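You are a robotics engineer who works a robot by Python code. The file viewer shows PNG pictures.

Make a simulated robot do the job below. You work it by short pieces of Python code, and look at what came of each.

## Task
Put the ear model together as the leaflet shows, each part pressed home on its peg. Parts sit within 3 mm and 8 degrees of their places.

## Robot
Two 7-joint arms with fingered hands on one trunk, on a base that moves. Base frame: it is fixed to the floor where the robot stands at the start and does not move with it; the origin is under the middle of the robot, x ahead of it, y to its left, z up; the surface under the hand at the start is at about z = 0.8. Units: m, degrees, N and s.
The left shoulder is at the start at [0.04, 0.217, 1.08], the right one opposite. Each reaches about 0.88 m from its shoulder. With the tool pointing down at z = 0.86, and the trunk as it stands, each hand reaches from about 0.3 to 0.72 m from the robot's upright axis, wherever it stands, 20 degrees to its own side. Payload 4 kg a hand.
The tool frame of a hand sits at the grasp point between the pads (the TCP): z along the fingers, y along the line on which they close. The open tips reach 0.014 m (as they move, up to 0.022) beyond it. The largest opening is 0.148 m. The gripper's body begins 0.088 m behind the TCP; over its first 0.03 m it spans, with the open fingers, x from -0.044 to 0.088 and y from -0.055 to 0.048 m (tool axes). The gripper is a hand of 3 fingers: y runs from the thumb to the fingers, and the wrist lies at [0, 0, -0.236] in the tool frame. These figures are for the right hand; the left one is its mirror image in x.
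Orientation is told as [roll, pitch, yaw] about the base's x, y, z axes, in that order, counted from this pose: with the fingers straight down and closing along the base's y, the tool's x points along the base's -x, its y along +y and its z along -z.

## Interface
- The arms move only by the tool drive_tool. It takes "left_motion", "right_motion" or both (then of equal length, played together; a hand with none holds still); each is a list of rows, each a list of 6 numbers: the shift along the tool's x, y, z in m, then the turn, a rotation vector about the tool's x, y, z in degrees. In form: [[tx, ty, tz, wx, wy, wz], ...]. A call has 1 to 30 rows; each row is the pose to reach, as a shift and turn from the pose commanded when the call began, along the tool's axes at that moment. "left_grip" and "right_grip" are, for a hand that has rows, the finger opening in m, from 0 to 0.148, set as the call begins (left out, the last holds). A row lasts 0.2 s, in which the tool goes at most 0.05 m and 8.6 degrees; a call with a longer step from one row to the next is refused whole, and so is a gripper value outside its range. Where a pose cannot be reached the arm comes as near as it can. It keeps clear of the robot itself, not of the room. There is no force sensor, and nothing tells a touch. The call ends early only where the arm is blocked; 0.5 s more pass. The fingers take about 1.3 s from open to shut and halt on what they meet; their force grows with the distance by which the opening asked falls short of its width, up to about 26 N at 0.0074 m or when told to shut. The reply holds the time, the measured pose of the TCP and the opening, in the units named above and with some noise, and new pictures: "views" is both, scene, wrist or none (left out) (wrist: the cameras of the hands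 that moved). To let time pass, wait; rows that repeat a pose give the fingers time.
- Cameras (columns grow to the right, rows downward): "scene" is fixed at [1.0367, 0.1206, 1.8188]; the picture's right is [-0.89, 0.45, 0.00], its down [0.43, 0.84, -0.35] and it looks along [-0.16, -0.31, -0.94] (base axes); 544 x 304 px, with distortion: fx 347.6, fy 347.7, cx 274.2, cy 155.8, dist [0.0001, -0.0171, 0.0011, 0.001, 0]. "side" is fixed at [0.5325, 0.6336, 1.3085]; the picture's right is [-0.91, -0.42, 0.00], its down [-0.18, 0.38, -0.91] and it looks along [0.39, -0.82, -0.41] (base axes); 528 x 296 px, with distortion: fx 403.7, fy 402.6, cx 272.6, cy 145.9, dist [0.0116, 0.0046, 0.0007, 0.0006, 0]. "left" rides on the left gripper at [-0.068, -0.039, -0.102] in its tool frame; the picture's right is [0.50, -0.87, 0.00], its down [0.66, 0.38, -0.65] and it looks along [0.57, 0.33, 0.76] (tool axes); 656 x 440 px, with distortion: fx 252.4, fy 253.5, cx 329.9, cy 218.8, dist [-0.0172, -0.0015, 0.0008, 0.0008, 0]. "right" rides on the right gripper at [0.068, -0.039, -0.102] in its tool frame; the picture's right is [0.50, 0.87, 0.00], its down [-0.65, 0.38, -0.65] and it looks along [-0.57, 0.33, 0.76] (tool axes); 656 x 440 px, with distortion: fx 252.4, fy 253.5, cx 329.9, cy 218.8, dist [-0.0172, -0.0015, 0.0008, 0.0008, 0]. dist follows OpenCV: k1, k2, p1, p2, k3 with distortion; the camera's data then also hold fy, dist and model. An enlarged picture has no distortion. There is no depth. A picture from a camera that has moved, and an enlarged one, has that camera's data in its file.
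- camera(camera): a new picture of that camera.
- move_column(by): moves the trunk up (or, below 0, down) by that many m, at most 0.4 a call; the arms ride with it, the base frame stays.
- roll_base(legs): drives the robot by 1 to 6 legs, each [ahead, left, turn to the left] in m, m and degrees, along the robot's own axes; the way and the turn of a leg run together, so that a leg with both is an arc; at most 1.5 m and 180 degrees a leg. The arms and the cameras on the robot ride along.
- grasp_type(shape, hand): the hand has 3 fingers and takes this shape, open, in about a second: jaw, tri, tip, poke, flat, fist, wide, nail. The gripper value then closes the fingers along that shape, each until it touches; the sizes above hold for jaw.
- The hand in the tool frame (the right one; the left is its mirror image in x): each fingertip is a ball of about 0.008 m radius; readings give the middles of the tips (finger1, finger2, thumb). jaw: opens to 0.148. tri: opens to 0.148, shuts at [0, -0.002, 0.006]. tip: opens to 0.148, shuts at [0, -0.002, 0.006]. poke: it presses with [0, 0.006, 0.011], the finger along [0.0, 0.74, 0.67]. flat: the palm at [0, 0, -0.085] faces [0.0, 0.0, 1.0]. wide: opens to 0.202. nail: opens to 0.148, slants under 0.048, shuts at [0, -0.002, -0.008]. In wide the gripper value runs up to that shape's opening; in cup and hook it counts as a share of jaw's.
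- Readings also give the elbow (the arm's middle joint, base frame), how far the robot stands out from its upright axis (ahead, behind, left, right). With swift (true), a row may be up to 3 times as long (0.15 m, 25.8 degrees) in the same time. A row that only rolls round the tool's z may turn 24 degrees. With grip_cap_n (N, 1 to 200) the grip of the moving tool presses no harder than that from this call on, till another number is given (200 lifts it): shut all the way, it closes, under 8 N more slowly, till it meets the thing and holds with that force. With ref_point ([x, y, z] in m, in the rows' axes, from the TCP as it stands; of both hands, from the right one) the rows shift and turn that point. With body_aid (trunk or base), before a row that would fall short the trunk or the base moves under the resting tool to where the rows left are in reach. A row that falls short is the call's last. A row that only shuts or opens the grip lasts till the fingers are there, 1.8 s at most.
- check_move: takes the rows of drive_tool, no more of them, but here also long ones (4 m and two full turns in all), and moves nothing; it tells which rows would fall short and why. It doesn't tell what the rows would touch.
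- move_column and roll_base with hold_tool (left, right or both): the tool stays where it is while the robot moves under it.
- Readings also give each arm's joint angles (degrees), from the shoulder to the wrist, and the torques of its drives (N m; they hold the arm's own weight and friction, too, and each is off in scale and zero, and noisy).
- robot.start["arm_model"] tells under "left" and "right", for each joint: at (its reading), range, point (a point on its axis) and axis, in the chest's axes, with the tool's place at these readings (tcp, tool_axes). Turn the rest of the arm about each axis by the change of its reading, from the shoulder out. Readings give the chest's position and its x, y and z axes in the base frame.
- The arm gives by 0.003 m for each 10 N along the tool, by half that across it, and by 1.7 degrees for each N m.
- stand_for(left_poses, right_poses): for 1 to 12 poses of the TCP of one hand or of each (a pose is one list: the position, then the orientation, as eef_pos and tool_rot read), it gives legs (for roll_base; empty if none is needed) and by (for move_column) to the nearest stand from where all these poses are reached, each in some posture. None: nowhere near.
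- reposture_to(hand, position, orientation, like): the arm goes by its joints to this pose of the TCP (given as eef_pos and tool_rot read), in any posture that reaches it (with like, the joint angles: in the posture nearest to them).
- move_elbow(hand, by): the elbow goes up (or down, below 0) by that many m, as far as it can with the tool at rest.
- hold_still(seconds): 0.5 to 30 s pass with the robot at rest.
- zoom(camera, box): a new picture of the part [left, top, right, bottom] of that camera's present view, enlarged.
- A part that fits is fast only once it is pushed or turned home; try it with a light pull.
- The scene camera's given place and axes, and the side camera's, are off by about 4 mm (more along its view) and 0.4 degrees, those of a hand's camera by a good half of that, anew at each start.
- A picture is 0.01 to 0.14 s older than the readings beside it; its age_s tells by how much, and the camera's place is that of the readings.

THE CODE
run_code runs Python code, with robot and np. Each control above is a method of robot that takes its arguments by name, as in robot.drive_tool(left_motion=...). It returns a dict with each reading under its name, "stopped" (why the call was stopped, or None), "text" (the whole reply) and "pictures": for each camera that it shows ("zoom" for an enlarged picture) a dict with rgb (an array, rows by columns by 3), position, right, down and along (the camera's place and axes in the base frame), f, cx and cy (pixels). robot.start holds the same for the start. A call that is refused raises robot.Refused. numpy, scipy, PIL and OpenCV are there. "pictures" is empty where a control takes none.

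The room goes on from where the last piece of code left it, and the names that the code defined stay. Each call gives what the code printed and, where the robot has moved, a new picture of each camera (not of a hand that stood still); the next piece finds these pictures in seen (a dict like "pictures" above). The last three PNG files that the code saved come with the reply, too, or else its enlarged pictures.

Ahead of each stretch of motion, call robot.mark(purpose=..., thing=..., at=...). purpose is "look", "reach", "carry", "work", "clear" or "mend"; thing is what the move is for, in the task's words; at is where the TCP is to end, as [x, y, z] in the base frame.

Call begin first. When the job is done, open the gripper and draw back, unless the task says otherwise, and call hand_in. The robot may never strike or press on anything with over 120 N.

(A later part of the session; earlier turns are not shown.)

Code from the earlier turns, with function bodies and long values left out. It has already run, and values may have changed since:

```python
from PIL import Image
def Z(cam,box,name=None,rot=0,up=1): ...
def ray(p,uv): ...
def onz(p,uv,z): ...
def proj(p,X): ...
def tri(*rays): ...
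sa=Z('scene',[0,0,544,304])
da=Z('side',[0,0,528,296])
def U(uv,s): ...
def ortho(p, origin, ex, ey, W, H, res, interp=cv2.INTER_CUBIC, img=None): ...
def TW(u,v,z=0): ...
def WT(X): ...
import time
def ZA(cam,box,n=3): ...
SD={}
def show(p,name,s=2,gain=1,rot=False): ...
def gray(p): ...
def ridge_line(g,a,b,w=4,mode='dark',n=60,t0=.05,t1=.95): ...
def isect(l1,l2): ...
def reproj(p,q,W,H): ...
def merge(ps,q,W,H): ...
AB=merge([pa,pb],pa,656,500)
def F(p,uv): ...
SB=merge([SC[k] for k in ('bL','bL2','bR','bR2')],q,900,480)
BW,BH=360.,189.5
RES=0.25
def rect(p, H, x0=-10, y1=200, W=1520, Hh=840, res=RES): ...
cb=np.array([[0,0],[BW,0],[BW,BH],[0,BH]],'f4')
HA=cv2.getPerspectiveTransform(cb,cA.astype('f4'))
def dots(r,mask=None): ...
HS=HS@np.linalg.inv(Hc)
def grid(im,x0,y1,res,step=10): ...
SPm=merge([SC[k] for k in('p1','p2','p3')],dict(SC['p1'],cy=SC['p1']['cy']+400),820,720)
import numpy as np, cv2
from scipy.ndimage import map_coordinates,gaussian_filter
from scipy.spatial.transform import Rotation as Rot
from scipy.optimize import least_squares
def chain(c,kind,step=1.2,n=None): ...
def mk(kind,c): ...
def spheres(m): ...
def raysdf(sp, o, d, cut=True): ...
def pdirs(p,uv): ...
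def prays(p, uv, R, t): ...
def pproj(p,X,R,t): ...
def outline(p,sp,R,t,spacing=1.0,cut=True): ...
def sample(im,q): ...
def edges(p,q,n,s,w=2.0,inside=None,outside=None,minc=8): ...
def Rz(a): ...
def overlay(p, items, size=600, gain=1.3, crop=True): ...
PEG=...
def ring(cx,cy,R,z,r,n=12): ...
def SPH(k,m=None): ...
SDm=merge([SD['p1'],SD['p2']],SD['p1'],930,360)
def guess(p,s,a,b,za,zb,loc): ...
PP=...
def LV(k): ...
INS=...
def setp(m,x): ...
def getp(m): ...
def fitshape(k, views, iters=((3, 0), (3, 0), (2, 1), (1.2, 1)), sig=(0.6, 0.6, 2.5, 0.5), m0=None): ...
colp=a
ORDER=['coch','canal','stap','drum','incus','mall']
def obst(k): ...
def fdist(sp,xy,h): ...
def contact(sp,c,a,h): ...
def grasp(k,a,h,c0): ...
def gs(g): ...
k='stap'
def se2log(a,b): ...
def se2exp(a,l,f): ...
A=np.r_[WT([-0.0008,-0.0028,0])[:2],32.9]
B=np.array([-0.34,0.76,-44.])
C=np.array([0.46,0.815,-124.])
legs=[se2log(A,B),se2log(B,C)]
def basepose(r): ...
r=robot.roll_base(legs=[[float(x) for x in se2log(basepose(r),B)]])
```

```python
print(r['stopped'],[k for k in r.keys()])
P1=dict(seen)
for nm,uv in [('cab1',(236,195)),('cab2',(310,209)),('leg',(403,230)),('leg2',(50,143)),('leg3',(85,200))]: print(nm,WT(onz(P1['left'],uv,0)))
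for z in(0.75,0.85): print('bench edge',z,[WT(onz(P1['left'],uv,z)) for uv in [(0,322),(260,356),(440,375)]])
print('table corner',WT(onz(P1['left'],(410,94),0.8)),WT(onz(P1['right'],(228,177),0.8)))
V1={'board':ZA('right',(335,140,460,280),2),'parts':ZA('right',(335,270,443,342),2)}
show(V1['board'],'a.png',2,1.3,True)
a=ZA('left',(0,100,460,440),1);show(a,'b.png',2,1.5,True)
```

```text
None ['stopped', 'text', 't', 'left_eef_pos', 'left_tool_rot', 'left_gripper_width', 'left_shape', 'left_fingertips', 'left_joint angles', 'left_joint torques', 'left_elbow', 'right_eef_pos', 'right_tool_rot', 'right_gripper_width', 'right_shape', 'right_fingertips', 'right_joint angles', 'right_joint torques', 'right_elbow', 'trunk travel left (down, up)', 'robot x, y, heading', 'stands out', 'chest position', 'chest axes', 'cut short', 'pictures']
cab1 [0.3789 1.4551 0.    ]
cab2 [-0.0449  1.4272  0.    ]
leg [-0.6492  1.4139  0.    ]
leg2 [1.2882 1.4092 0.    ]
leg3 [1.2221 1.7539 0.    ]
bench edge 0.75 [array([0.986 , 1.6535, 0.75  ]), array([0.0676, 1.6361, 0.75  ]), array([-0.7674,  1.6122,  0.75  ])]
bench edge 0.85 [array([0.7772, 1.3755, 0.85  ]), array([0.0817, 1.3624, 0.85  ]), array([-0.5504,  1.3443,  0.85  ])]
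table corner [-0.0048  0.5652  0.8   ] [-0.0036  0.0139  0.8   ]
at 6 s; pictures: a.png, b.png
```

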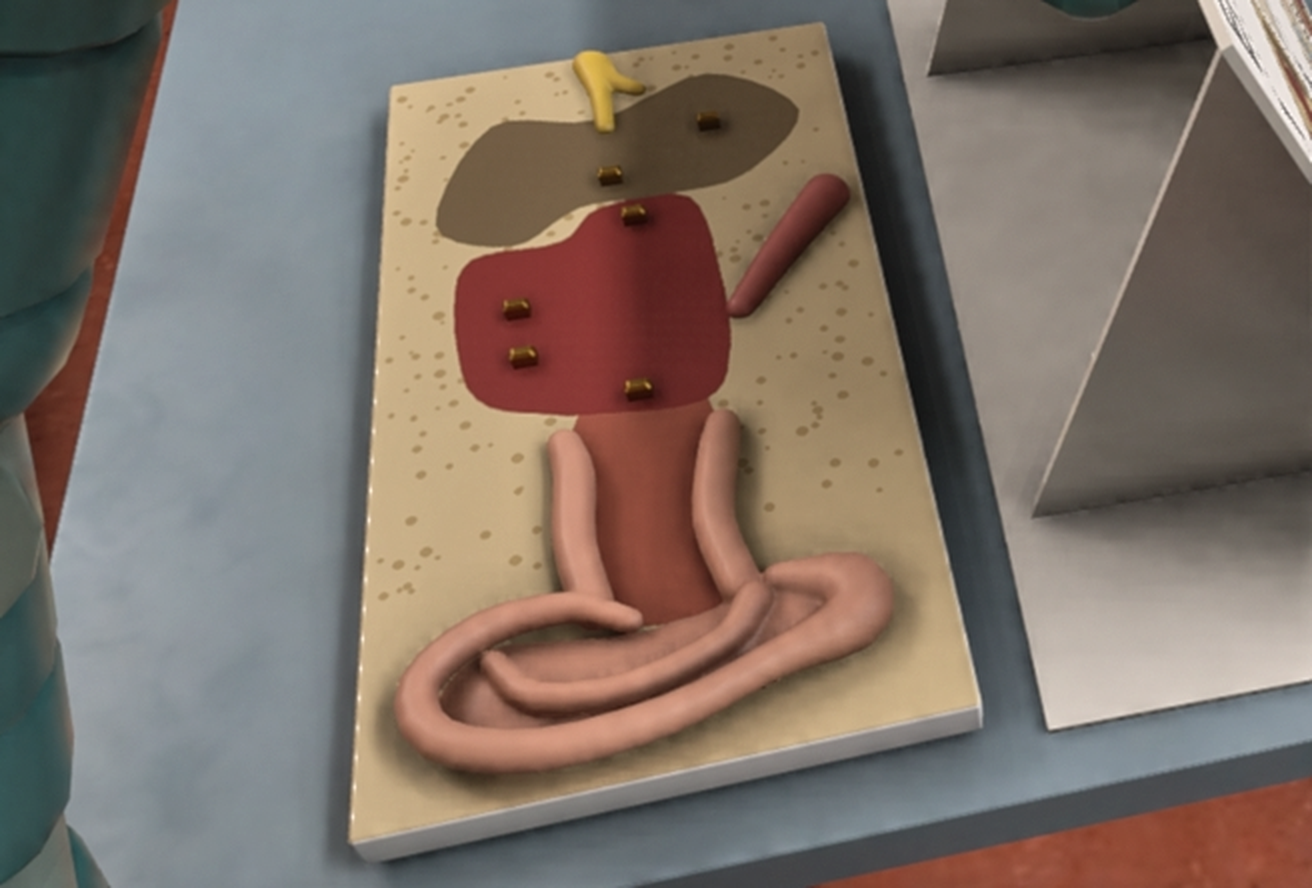

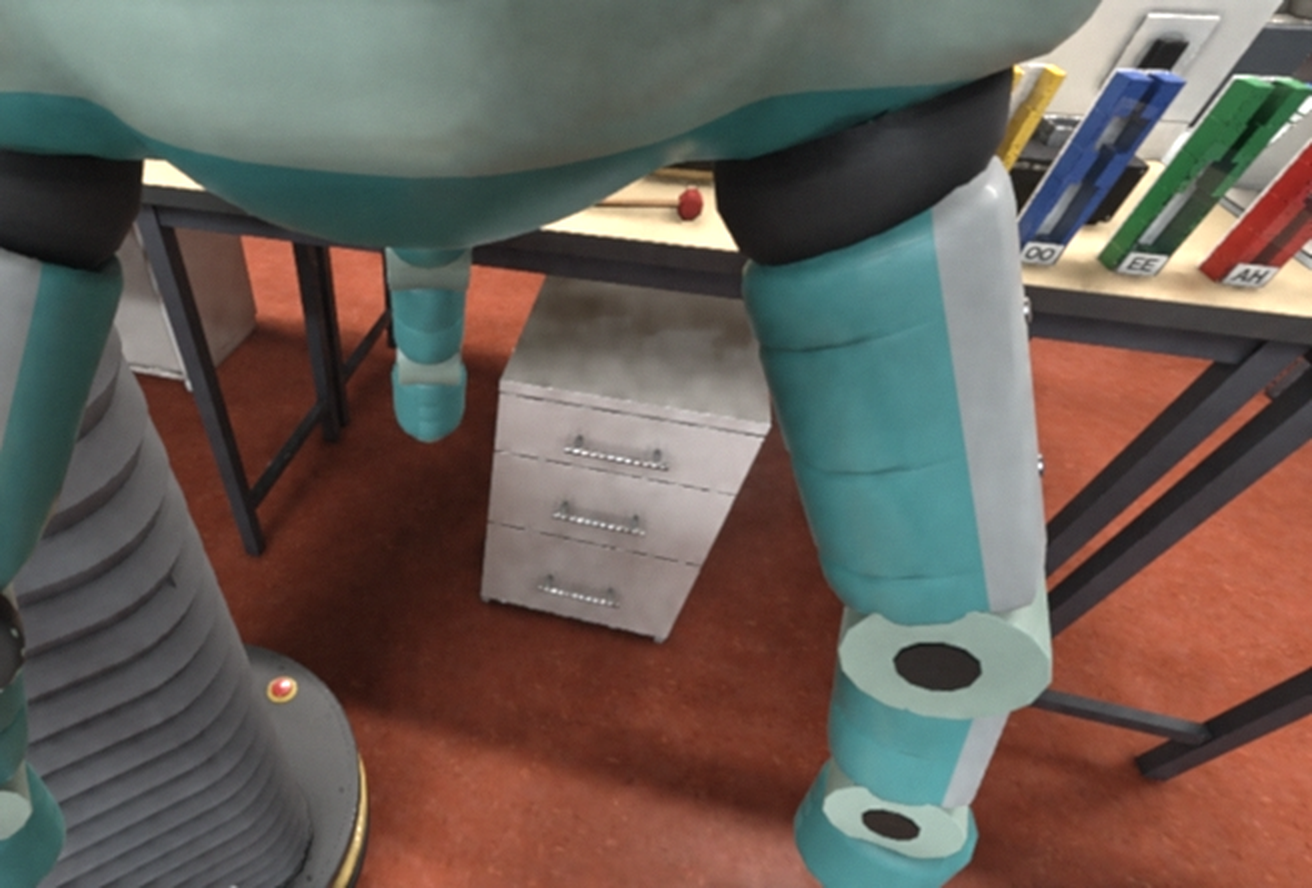

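```python
C=np.array([0.465,0.828,-124.5])
l=[float(x) for x in se2log(basepose(r),C)];print(l)
r=robot.roll_base(legs=[l])
print(r['text']);print(basepose(r))
```

```text
[0.018795769569637313, 0.8931062613853559, -82.2]
t: 11.3
left_eef_pos: [0.8415, -0.0986, 1.0611]
left_tool_rot: [0.0, 0.1, -157.7]
left_gripper_width: 0.1478
left_shape: jaw
left_fingertips: [[-0.072, 0.0411, 0.0062], [0.0711, 0.0411, 0.0067], [-0.0001, -0.0825, 0.0068]]
left_joint angles: [105.4, 40.3, -86.5, 110.1, -116.4, 121.9, -60.7]
left_joint torques: [16.61, -0.7, 4.54, 1.34, -0.16, 0.19, -0.04]
left_elbow: [1.0475, -0.2855, 1.2535]
right_eef_pos: [0.665, 0.2674, 1.1606]
right_tool_rot: [0.1, 0.1, -157.7]
right_gripper_width: 0.1481
right_shape: jaw
right_fingertips: [[0.0713, 0.0405, 0.0061], [-0.0709, 0.0405, 0.0065], [0.0001, -0.0823, 0.0062]]
right_joint angles: [118.2, 41.0, -89.8, 95.2, -116.8, 134.7, 97.4]
right_joint torques: [13.19, -5.04, 5.83, -2.6, 0.0, -0.11, -0.02]
right_elbow: [0.7467, 0.5239, 1.3101]
trunk travel left (down, up): [-0.34, 0.165]
robot x, y, heading: [1.1862, 0.2352, -157.7]
stands out: [0.553, 0.276, 0.493, 0.502]
chest position: [1.1825, 0.235, 1.1691]
chest axes: [[-0.9249, -0.3802, -0.0044], [0.3802, -0.9249, 0.0009], [-0.0044, -0.0008, 1.0]]
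cut short: leg 1
[   0.4696    0.8225 -125.    ]
at 11 s; pictures: scene, right, left, side
```

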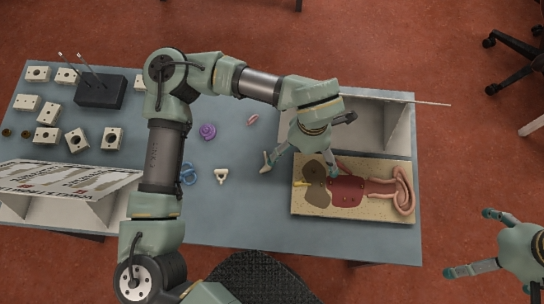

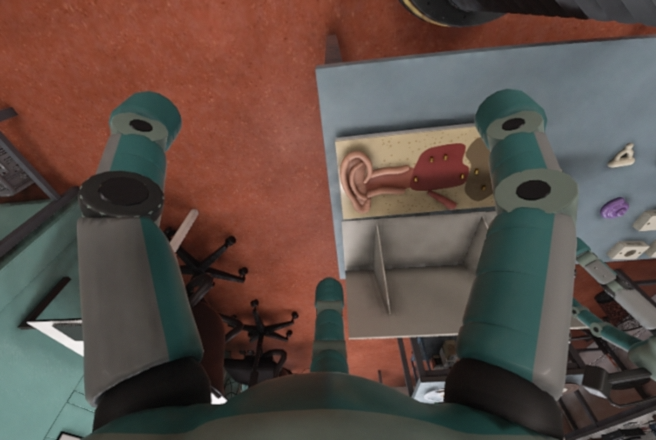

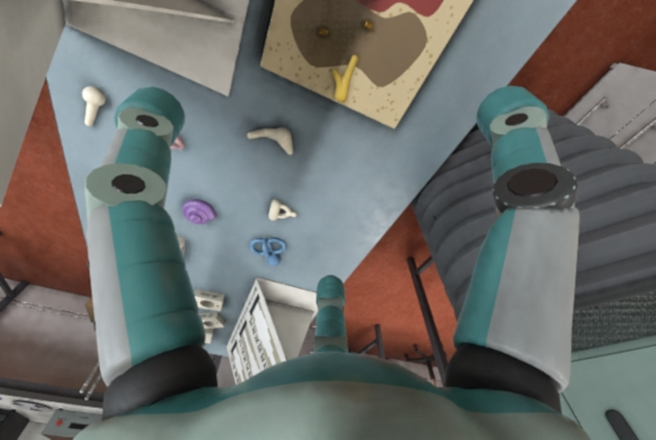

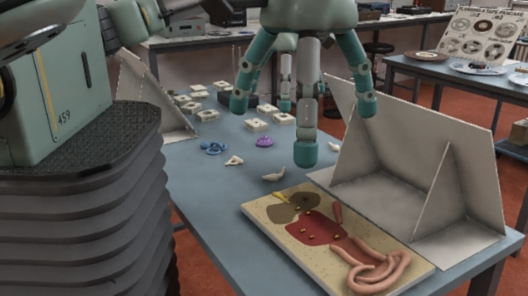

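```python
lib2='''
from scipy.ndimage import maximum_filter,label
from scipy.spatial import cKDTree
def pose6(x): return Rot.from_rotvec(x[3:6]).as_matrix(),np.array(x[:3])
def camRt(p): return np.array([p['right'],p['down'],p['along']]).T,np.array(p['position'],float)
def orthon(R): u,_,v=np.linalg.svd(R);return u@v
def withcam(p,R,t):
    q=dict(p);q['right'],q['down'],q['along']=R.T;q['position']=t;return q
def corr(p,x):
    # x: shift (mm) and turn (deg) in the camera's own axes
    R,t=camRt(p);R=orthon(R)
    return withcam(p,R@Rot.from_rotvec(np.radians(x[3:6])).as_matrix(),t+R@np.array(x[:3])/1e3)
def brect(p,Rb,tb,res=0.25,x0=60,y1=195,W=1220,H=800):
    return ortho(p,tb+Rb@np.array([x0,y1,0])/1e3,Rb[:,0],-Rb[:,1],W,H,res/1e3,img=p['rgb'].astype('f4'))
def finddots(p,Rb,tb):
    res=.25;x0,y1=60,195;r=brect(p,Rb,tb);g=r.mean(2)
    bg=cv2.medianBlur(np.clip(g,0,255).astype('u1'),31).astype('f4');bg=gaussian_filter(bg,4)+1
    d=1-gaussian_filter(g,1.6)/bg
    mx=(d==maximum_filter(d,9))&(d>0.07)&(d<0.36);out=[];yy,xx=np.mgrid[-13:14,-13:14]
    for j,i in zip(*np.nonzero(mx)):
        if j<30 or j>768 or i<14 or i>1190: continue
        pat=r[j-13:j+14,i-13:i+14]+.01;dd=d[j-13:j+14,i-13:i+14];rg=pat[...,1]/pat[...,0];bb=pat[...,2]/pat[...,1]
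        if pat.min()<12 or rg.min()<0.72 or rg.max()>0.99 or bb.max()>0.93 or dd.max()>0.4 or dd.min()<-0.14: continue
        lab,_=label(dd>0.5*d[j,i]);m=lab==lab[13,13]
        if m[0].any() or m[-1].any() or m[:,0].any() or m[:,-1].any() or m.sum()<12: continue
        w=(dd-0.5*d[j,i])*m;w=np.minimum(w,0.3*d[j,i]);cx=(w*xx).sum()/w.sum();cy=(w*yy).sum()/w.sum()
        ev_=np.linalg.eigvalsh(np.cov(xx[m],yy[m]))
        if ev_[1]>2.6*ev_[0]: continue
        q=(x0+(i+cx)*res,y1-(j+cy)*res)
        if not out or np.min(np.linalg.norm(np.array(out)-q,axis=1))>0.8: out.append(q)
    return np.array(out).reshape(-1,2)
def bpts(xy,Rb,tb): return np.c_[xy,np.zeros(len(xy))]/1e3@Rb.T+tb
def matchdots(p,Rb,tb,MAP,rad=20):
    D=finddots(p,Rb,tb)
    if len(D)<4: return np.zeros(0,int),np.zeros((0,2))
    df=(MAP[None]-D[:,None]).reshape(-1,2);df=df[np.linalg.norm(df,axis=1)<rad]
    if len(df)<4: return np.zeros(0,int),np.zeros((0,2))
    cnt=np.array([len(x) for x in cKDTree(df).query_ball_point(df,1.0)]);E=D+df[cnt.argmax()];T=cKDTree(MAP)
    for th in(1.6,1.4,1.0,0.8):
        dd,ii=T.query(E);k=dd<th
        if k.sum()<4: return np.zeros(0,int),np.zeros((0,2))
        A=np.c_[D-D[k].mean(0),np.ones(len(D))];lam=np.diag([30,30,0.])
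        E=D+A@np.linalg.solve(A[k].T@A[k]+lam,A[k].T@(MAP[ii[k]]-D[k]))
    return ii[k],proj(p,bpts(D[k],Rb,tb))
'''
open('lib2.py','w').write(lib2);exec(lib2)
# board in the scene camera's frame
ZB=0.816
cw=np.array([onz(SB,cv2.perspectiveTransform(np.array([[c]],'f8'),HS)[0,0],ZB) for c in cb])
bx=(cw[1]-cw[0]+cw[2]-cw[3]);beta=np.degrees(np.arctan2(bx[1],bx[0]));Rb=Rz(beta);tb=cw.mean(0)-Rb@[BW/2e3,BH/2e3,0];print(beta,tb)
MAP=finddots(SB,Rb,tb);print(len(MAP))
V2={}
V2['lb']=ZA('left',(258,0,478,135),3);V2['rb']=ZA('right',(385,115,500,220),3);V2['sd']=ZA('side',(238,178,400,280),3);V2['sc']=ZA('scene',(285,147,400,222),3)
V2['l_coch']=ZA('left',(170,195,278,267),3);V2['l_inc']=ZA('left',(215,105,323,177),3);V2['l_mall']=ZA('left',(45,70,153,142),3);V2['l_stap']=ZA('left',(225,190,333,270),3)
V2['r_parts']=ZA('right',(548,138,656,225),3)
for k,p in [('lb',V2['lb']),('rb',V2['rb']),('sd',V2['sd']),('sc',V2['sc']),('r1',V1['board']),('sd0',SD['ball'])]:
    ii,uv=matchdots(p,Rb,tb,MAP)
    e=np.array([(onz(p,q,ZB)-tb)@Rb*1e3 for q in uv])[:,:2]-MAP[ii] if len(ii) else np.zeros((1,2))
    print(k,len(ii),e.mean(0),e.std(0))
show(V2['lb'],'a.png',2,1.1);show(V2['rb'],'b.png',2,1.3)
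```

```text
-31.634157895371427 [ 0.5012 -0.0021  0.816 ]
117
lb 34 [-3.5689 14.3318] [0.4263 0.2503]
rb 67 [-1.4957 10.1198] [0.7222 0.585 ]
sd 89 [10.1421  7.269 ] [1.5607 0.5232]
sc 103 [ 0.0064 -0.1542] [0.0476 0.0833]
r1 92 [ 2.5886 13.6024] [1.3066 0.8671]
sd0 90 [10.2696  7.2977] [1.5753 0.5409]
at 11 s; pictures: a.png, b.png
```

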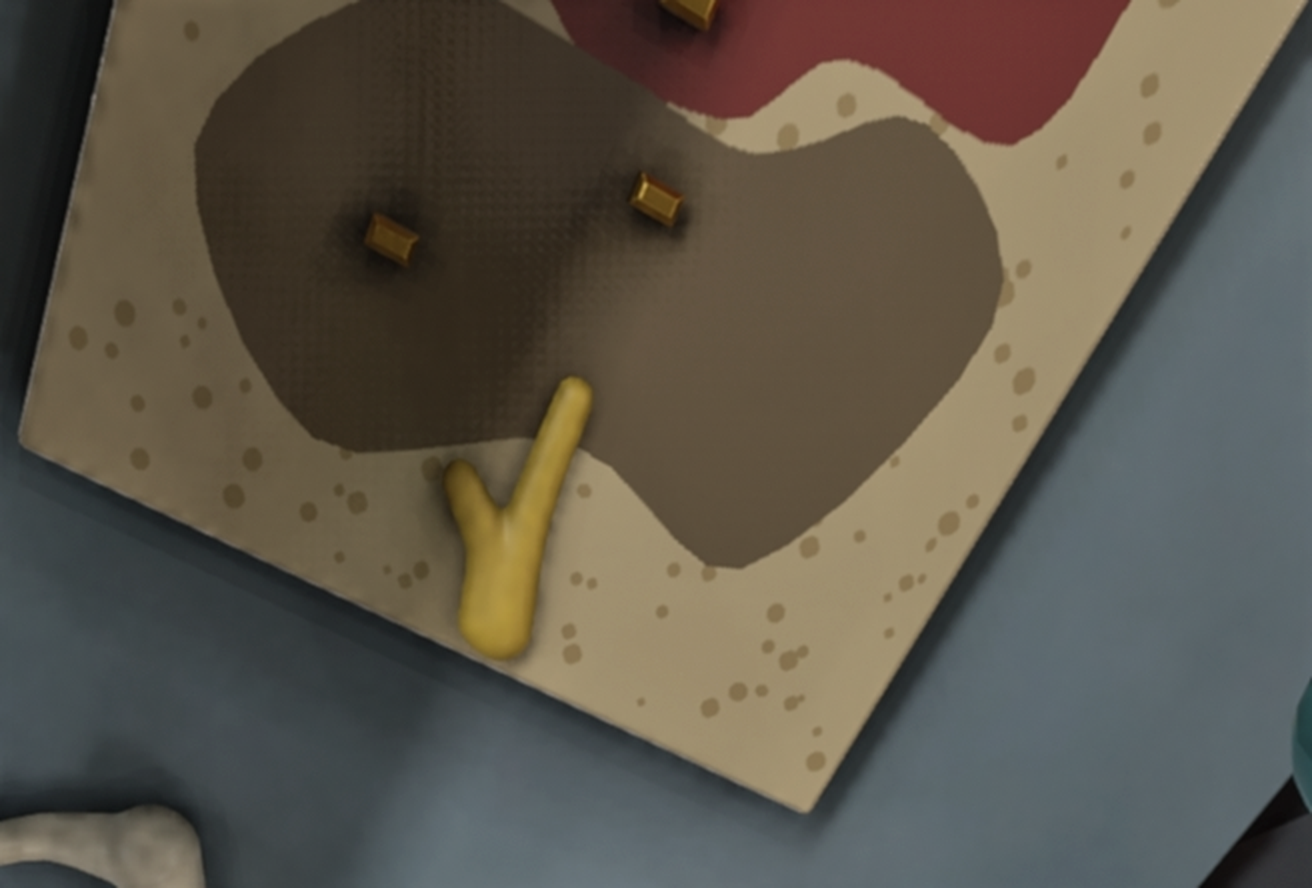

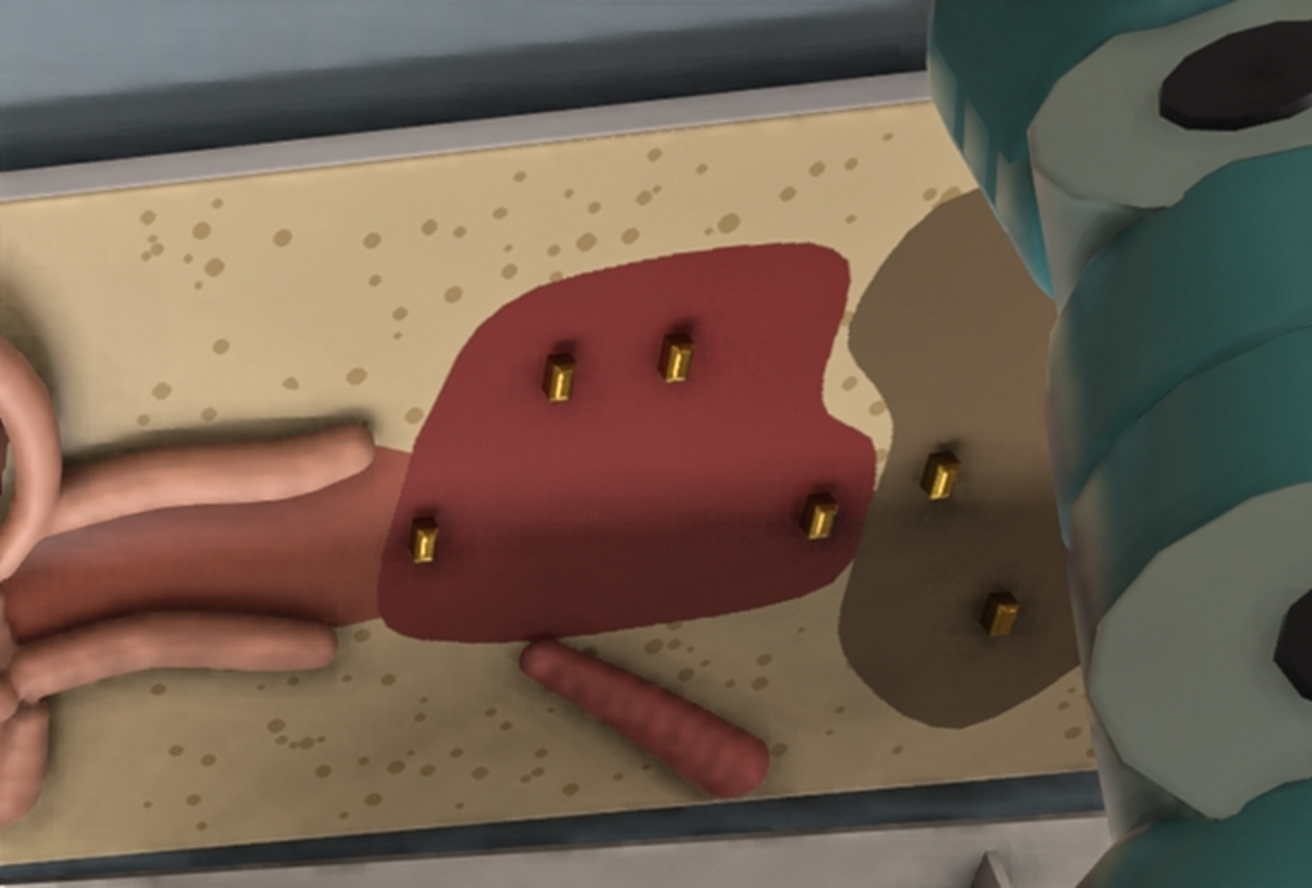

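```python
from scipy.sparse import lil_matrix
OBS=[]  # dict(cam,p,ii,uv,grp)
def addobs(cam,p,grp,cur=None):
    q=corr(p,CAL[cam]) if cur else p
    ii,uv=matchdots(q,Rb,tb,MAP,8 if cur else 20)
    if len(ii)>=4: OBS.append(dict(cam=cam,p={k:v for k,v in p.items() if k not in('rgb','all')},ii=ii,uv=uv,grp=grp))
    return len(ii)
addobs('scene',SB,None);addobs('scene',V2['sc'],None);addobs('side',V2['sd'],None);addobs('side',SD['ball'],None)
addobs('left',V2['lb'],'L2');addobs('right',V2['rb'],'R2');addobs('right',V1['board'],'far')
CAMS=['left','right','scene','side'];CAL={c:np.zeros(6) for c in CAMS};MAP0=MAP.copy();tb0=tb.copy();beta0=beta
GS={}
def BA(verbose=True):
    global MAP,Rb,tb,CAL,GC,beta,COV
    G=sorted({o['grp'] for o in OBS if o['grp']});n0=6+24+6*len(G)
    sig=np.r_[[30,30,10,.03,.03,2],[2.3]*3,[.23]*3,[2.3]*3,[.23]*3,[4,4,7],[.4]*3,[4,4,7],[.4]*3,np.concatenate([([2,2,2,.15,.15,.15] if g=='far' else GS.get(g,[.15,.15,.15,.04,.04,.04])) for g in G]),np.full(MAP0.size,1.5)]
    def unpack(x):
        R=Rot.from_rotvec(np.radians(x[3:6])).as_matrix()@Rz(beta0);t=tb0+Rz(beta0)@[.25,.095,0]+x[:3]/1e3-R@[.25,.095,0]
        return R,t,{c:x[6+6*i:12+6*i] for i,c in enumerate(CAMS)},{g:x[30+6*i:36+6*i] for i,g in enumerate(G)},MAP0+x[n0:].reshape(-1,2)
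    def res(x,split=False):
        R,t,cal,gc,mp=unpack(x);out=[]
        for o in OBS:
            q=corr(o['p'],cal[o['cam']]+(gc[o['grp']] if o['grp'] else 0))
            X=bpts(mp[o['ii']],R,t);z=(X-q['position'])@q['along']
            sg=np.hypot(0.25,0.04e-3*q['f']/z)[:,None]
            out.append(((proj(q,X)-o['uv'])/sg).ravel())
        if split: return out
        d=x[n0:].reshape(-1,2);c=MAP0-MAP0.mean(0)
        return np.r_[np.concatenate(out),x/sig,d.mean(0)*100,(d[:,1]*c[:,0]-d[:,0]*c[:,1]).sum()/(c*c).sum()*1e4]
    x0=np.zeros(n0+MAP0.size)
    if 'XB' in globals() and XB[0]==G[:len(XB[0])]: pass
    s=least_squares(res,x0,x_scale=sig,max_nfev=8)
    s=least_squares(res,s.x,loss='soft_l1',f_scale=1.5,x_scale=sig,max_nfev=12)
    Rb,tb,CAL,GC,MAP=unpack(s.x);beta=np.degrees(np.arctan2(Rb[1,0],Rb[0,0]));COV=np.linalg.inv(s.jac.T@s.jac);sd=np.sqrt(np.diag(COV))
    if verbose:
        print('board',tb,round(beta,3),'sd',sd[:6],'scale',np.polyfit(MAP0[:,0],MAP[:,0],1)[0],np.polyfit(MAP0[:,1],MAP[:,1],1)[0])
        for i,c in enumerate(CAMS): print(c,np.round(CAL[c],2),np.round(sd[6+6*i:12+6*i],2))
        print([(o['cam'],o['grp'],len(o['ii']),round(float(np.median(np.abs(e))*1.48),2)) for o,e in zip(OBS,res(s.x,True))])
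        for g in G: print(g,np.round(GC[g],2),end='; ')
t0=time.time();BA();print(time.time()-t0)
```

```text
board [0.505  0.0084 0.8192] -31.373 sd [1.1862 1.2031 1.6306 0.0293 0.029  0.1332] scale 1.0007740983472986 0.9977770588530369
left [-1.44  1.24  0.25  0.08 -0.06 -0.02] [1.45 1.51 1.45 0.14 0.16 0.13]
right [-0.25  0.43  0.43  0.07 -0.01  0.18] [1.21 1.34 1.44 0.06 0.1  0.11]
scene [-2.72  4.65 -5.6  -0.37  0.22 -0.27] [1.89 2.14 1.8  0.09 0.1  0.13]
side [ 1.45  3.37 -2.33 -0.12  0.16 -0.23] [1.67 1.54 1.46 0.04 0.12 0.06]
[('scene', None, 117, 0.22), ('scene', None, 103, 0.33), ('side', None, 89, 0.36), ('side', None, 90, 0.41), ('left', 'L2', 34, 0.2), ('right', 'R2', 67, 0.14), ('right', 'far', 92, 0.14)]
L2 [-0.01  0.    0.    0.   -0.   -0.  ]; R2 [-0.    0.    0.   -0.    0.01  0.01]; far [ 0.34 -0.49 -0.25  0.06 -0.09 -0.03]; 4.444035530090332
at 11 s; pictures: none, as the robot has not moved
```

```python
def CC(cam,p,grp=None): return corr(p,CAL[cam]+(GC[grp] if grp in GC else 0))
def pegview(p,k,z,half=9,res=0.08,xy=None):
    n=int(2*half/res)+1;c=PEGM[k] if xy is None else xy
    im=ortho(p,tb+Rb@np.array([c[0]-half,c[1]+half,z])/1e3,Rb[:,0],-Rb[:,1],n,n,res/1e3,img=p['rgb'].astype('f4'))
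    im=np.clip(im*1.6,0,255).astype('u1');m=n//2
    for a in(-1,1):
        cv2.line(im,(m+a*70,m),(m+a*110,m),(0,255,255),1);cv2.line(im,(m,m+a*80),(m,m+a*110),(0,255,255),1)
    cv2.circle(im,(m,m),1,(0,255,255),-1)
    return im
# leaflet dots -> map
dA=dots(rect(AB,HA));dd,ii=cKDTree(MAP).query(dA);k_=dd<1.5
Hm,_=cv2.findHomography(dA[k_],MAP[ii[k_]],0);e=cv2.perspectiveTransform(dA[k_][None],Hm)[0]-MAP[ii[k_]];g_=np.linalg.norm(e,axis=1)<0.7
Hm,_=cv2.findHomography(dA[k_][g_],MAP[ii[k_]][g_],0);e=cv2.perspectiveTransform(dA[k_][None],Hm)[0]-MAP[ii[k_]];print(k_.sum(),g_.sum(),e[g_].std(0))
PEGM={k:cv2.perspectiveTransform(np.array([[PEG[k]]],'f8'),Hm)[0,0] for k in PEG};print(PEGM)
print(cv2.perspectiveTransform(cb[None].astype('f8'),Hm))
vs=[CC('scene',SB),CC('side',SD['b']),CC('right',V2['rb'],'R2'),CC('right',V1['board'],'far'),CC('left',V2['lb'],'L2')]
Image.fromarray(np.vstack([np.hstack([pegview(p,k,7) for k in ORDER]) for p in vs])).save('a.png')
im=np.clip(rect(AB,HA)*1.3,0,255).astype('u1')
for a,b in zip(dA[k_],e): 
    p0=((a[0]+10)/RES,(200-a[1])/RES);cv2.line(im,(int(p0[0]),int(p0[1])),(int(p0[0]-b[0]*60),int(p0[1]+b[1]*60)),(255,0,0),1)
Image.fromarray(im).save('b.png')
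```

```text
113 113 [0.0686 0.0728]
{'coch': array([298.1636,  56.0087]), 'canal': array([273.1298,  97.7117]), 'stap': array([247.5333,  90.7341]), 'drum': array([153.8659,  95.0063]), 'incus': array([205.3062, 136.2551]), 'mall': array([180.2111, 134.7767])}
[[[ -0.3711   0.2199]
  [359.5513  -0.008 ]
  [359.7864 189.3961]
  [ -0.1298 189.7329]]]
at 11 s; pictures: a.png, b.png
```

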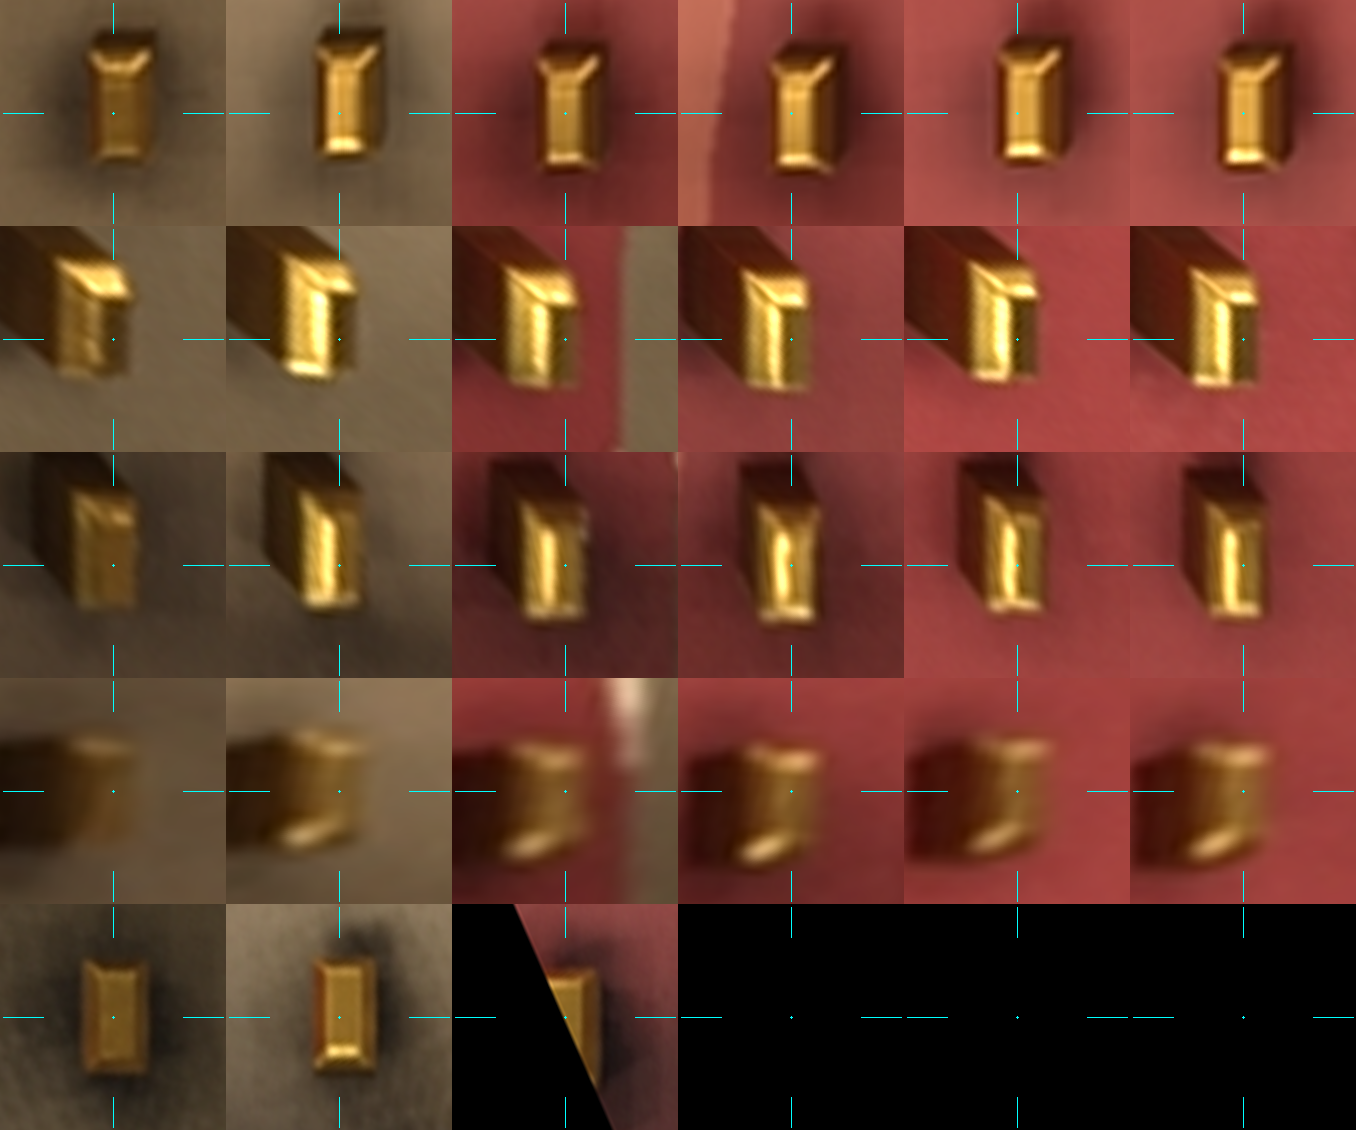

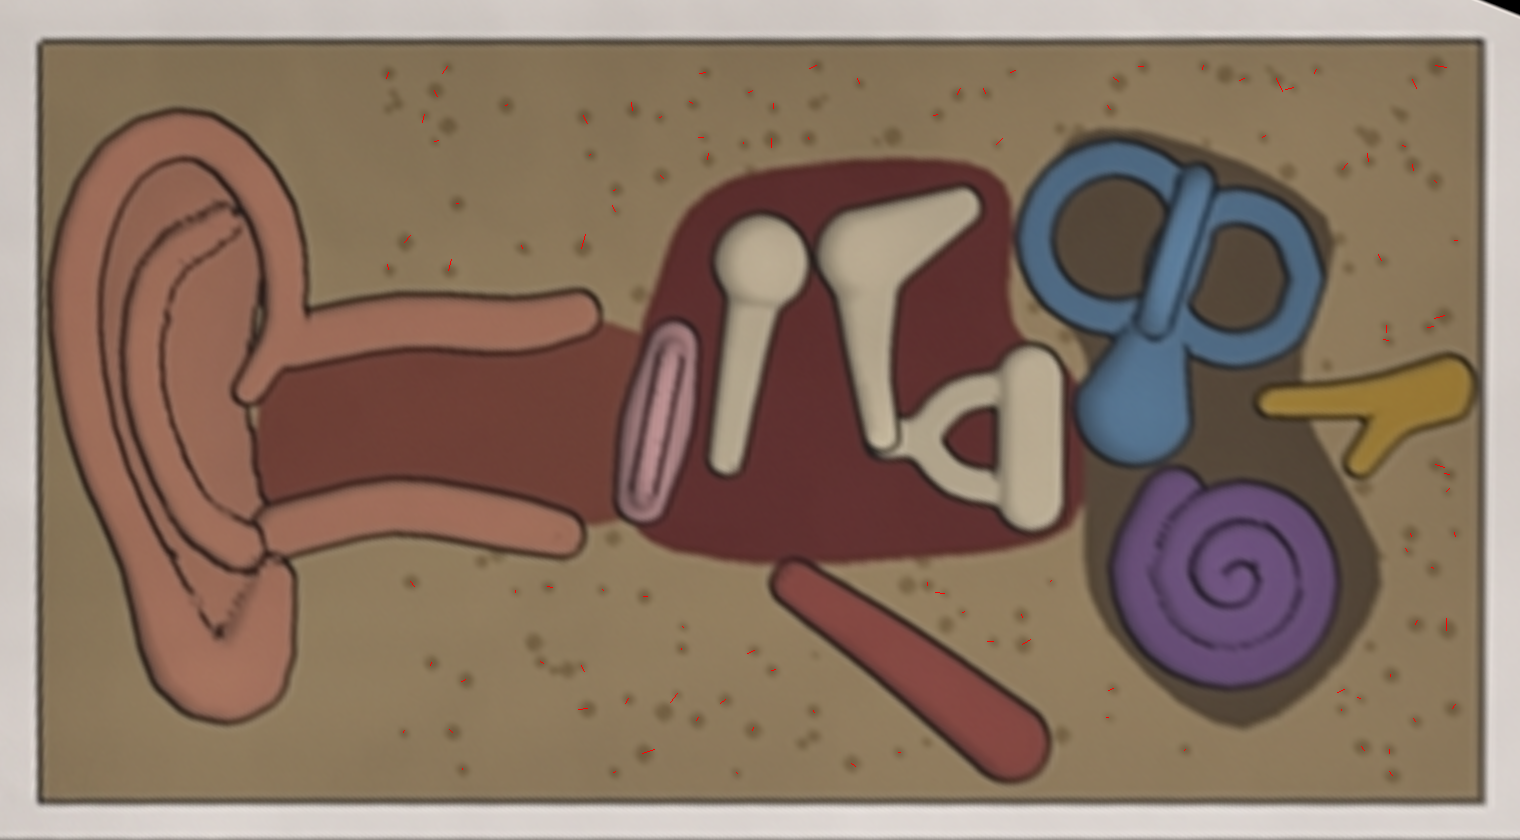

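```python
def pegverts(x,y,h=6.,a=2.5,b=4.5,c=1.2):
    s=[(1,1),(1,-1),(-1,-1),(-1,1)]
    return np.array([(x+i*a,y+j*b,0) for i,j in s]+[(x+i*a,y+j*b,h-c) for i,j in s]+[(x+i*(a-c),y+j*(b-c),h) for i,j in s])
def wire(p,k,xy,z=6,half=9,res=0.06,**kw):
    n=int(2*half/res)+1;c=PEGM[k]
    im=ortho(p,tb+Rb@np.array([c[0]-half,c[1]+half,z])/1e3,Rb[:,0],-Rb[:,1],n,n,res/1e3,img=p['rgb'].astype('f4'));im=np.clip(im*1.7,0,255).astype('u1')
    V=pegverts(*xy,**kw);o=(p['position']-tb)@Rb*1e3;Q=o+(V-o)*((z-o[2])/(V[:,2]-o[2]))[:,None]
    q=np.c_[(Q[:,0]-c[0]+half)/res,(c[1]+half-Q[:,1])/res]
    for x in q: cv2.circle(im,(int(x[0]*8),int(x[1]*8)),12,(0,255,255),-1,cv2.LINE_AA,3)
    return im
Image.fromarray(np.vstack([np.hstack([wire(p,k,PEGM[k]+[.4,0]) for k in ORDER]) for p in [vs[0],vs[1],vs[2],vs[4]]])).save('a.png')
lib3='''
def fitpose(k,ps,R,t,free='xyzw',ws=(4,2.5,1.5,1.0),sig=None,occ=None,ret=False,wt=None):
    sp=SPH(k);R0,t0=R,t;sg=np.array([(sig or {}).get(a,50.) for a in free]);z=np.zeros(len(free))
    def P(z):
        dd=dict(zip(free,z));return Rot.from_rotvec(np.radians([dd.get(a,0) for a in 'rpw'])).as_matrix()@R0,t0+np.array([dd.get(a,0) for a in 'xyz'])/1e3
    for w in ws:
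        R,t=P(z);E=[];sc=[]
        for p in ps:
            q,n,s=outline(p,sp,R,t,1.0)
            if occ is not None and len(q): m=occ(p,q,R,t);q,n=q[m],n[m]
            E.append(edges(p,q,n,s,w,INS[k]));sc.append(np.hypot(0.15,0.35/s))
        def res(z,split=False):
            R,t=P(z);r=[raysdf(sp,*prays(p,e,R,t))/c if len(e) else np.zeros(0) for p,e,c in zip(ps,E,sc)]
            if split: return r
            return np.concatenate(r)
        def rr(z):
            r=res(z);f=max(1,w*.8);r=np.sign(r)*f*np.sqrt(np.log1p((r/f)**2))
            return np.r_[r/2,z/sg]
        s_=least_squares(rr,z,max_nfev=25);z=s_.x
    R,t=P(z);sd=np.sqrt(np.diag(np.linalg.inv(s_.jac.T@s_.jac)))
    info=[(len(r),round(float(np.median(np.abs(r))*c),2)) if len(r) else (0,0) for r,c in zip(res(z,True),sc)]
    return R,t,E,info,sd
def sheet(k,ps,R,t,E,size=400,gain=1.3): return np.hstack([overlay(p,[(e,(255,0,0)),(outline(p,SPH(k),R,t,2)[0],(255,255,0))],size,gain) for p,e in zip(ps,E)])
def yawof(R): return float(np.degrees(np.arctan2(R[1,0],R[0,0])))
'''
open('lib3.py','w').write(lib3);exec(lib3)
def cal_init(k):
    uv=proj(SPm,PP[k][:3]+[0,0,.006])[0];return Rz(PP[k][3]+beta-beta0),onz(CC('scene',SPm),uv,0.808)-[0,0,.006]
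PV={'coch':['l_coch'],'canal':['l_stap'],'stap':['l_stap'],'drum':[],'incus':['l_inc'],'mall':['l_mall']}
PW={};rows=[]
for k in ORDER:
    ps=[CC('scene',SPm),CC('side',SDm)]+[CC('left',V2[n],'L2') for n in PV[k]]+([CC('right',V2['r_parts'],'R2')] if k=='coch' else [CC('right',V1['parts'],'far')] if k=='drum' else [])
    R,t,E,info,sd=fitpose(k,ps,*cal_init(k));PW[k]=(R,t);print(k,t,round(yawof(R),1),info,np.round(sd,2))
    rows.append(sheet(k,ps[:3],R,t,E,290))
Image.fromarray(np.hstack([np.vstack(rows[:3]),np.vstack(rows[3:])])).save('b.png')
```

```text
coch [ 1.0252 -0.3707  0.7971] -64.4 [(117, 0.11), (113, 0.25), (113, 0.19), (142, 0.13)] [0.06 0.09 0.08 0.32]
canal [ 1.1729 -0.2673  0.7982] 108.0 [(309, 0.17), (234, 0.17), (211, 0.32)] [0.05 0.08 0.06 0.1 ]
stap [ 1.0394 -0.2283  0.7983] -116.4 [(157, 0.12), (100, 0.23), (126, 0.13)] [0.07 0.06 0.08 0.19]
drum [ 0.8789 -0.3438  0.7971] -59.7 [(80, 0.12), (98, 0.08), (39, 0.42)] [0.08 0.1  0.09 0.31]
incus [ 0.904  -0.1777  0.7977] -18.3 [(136, 0.1), (90, 0.09), (139, 0.2)] [0.07 0.06 0.09 0.12]
mall [ 0.8146 -0.4159  0.7988] 49.7 [(115, 0.13), (73, 0.24), (112, 0.06)] [0.06 0.15 0.14 0.12]
at 11 s; pictures: a.png, b.png
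```

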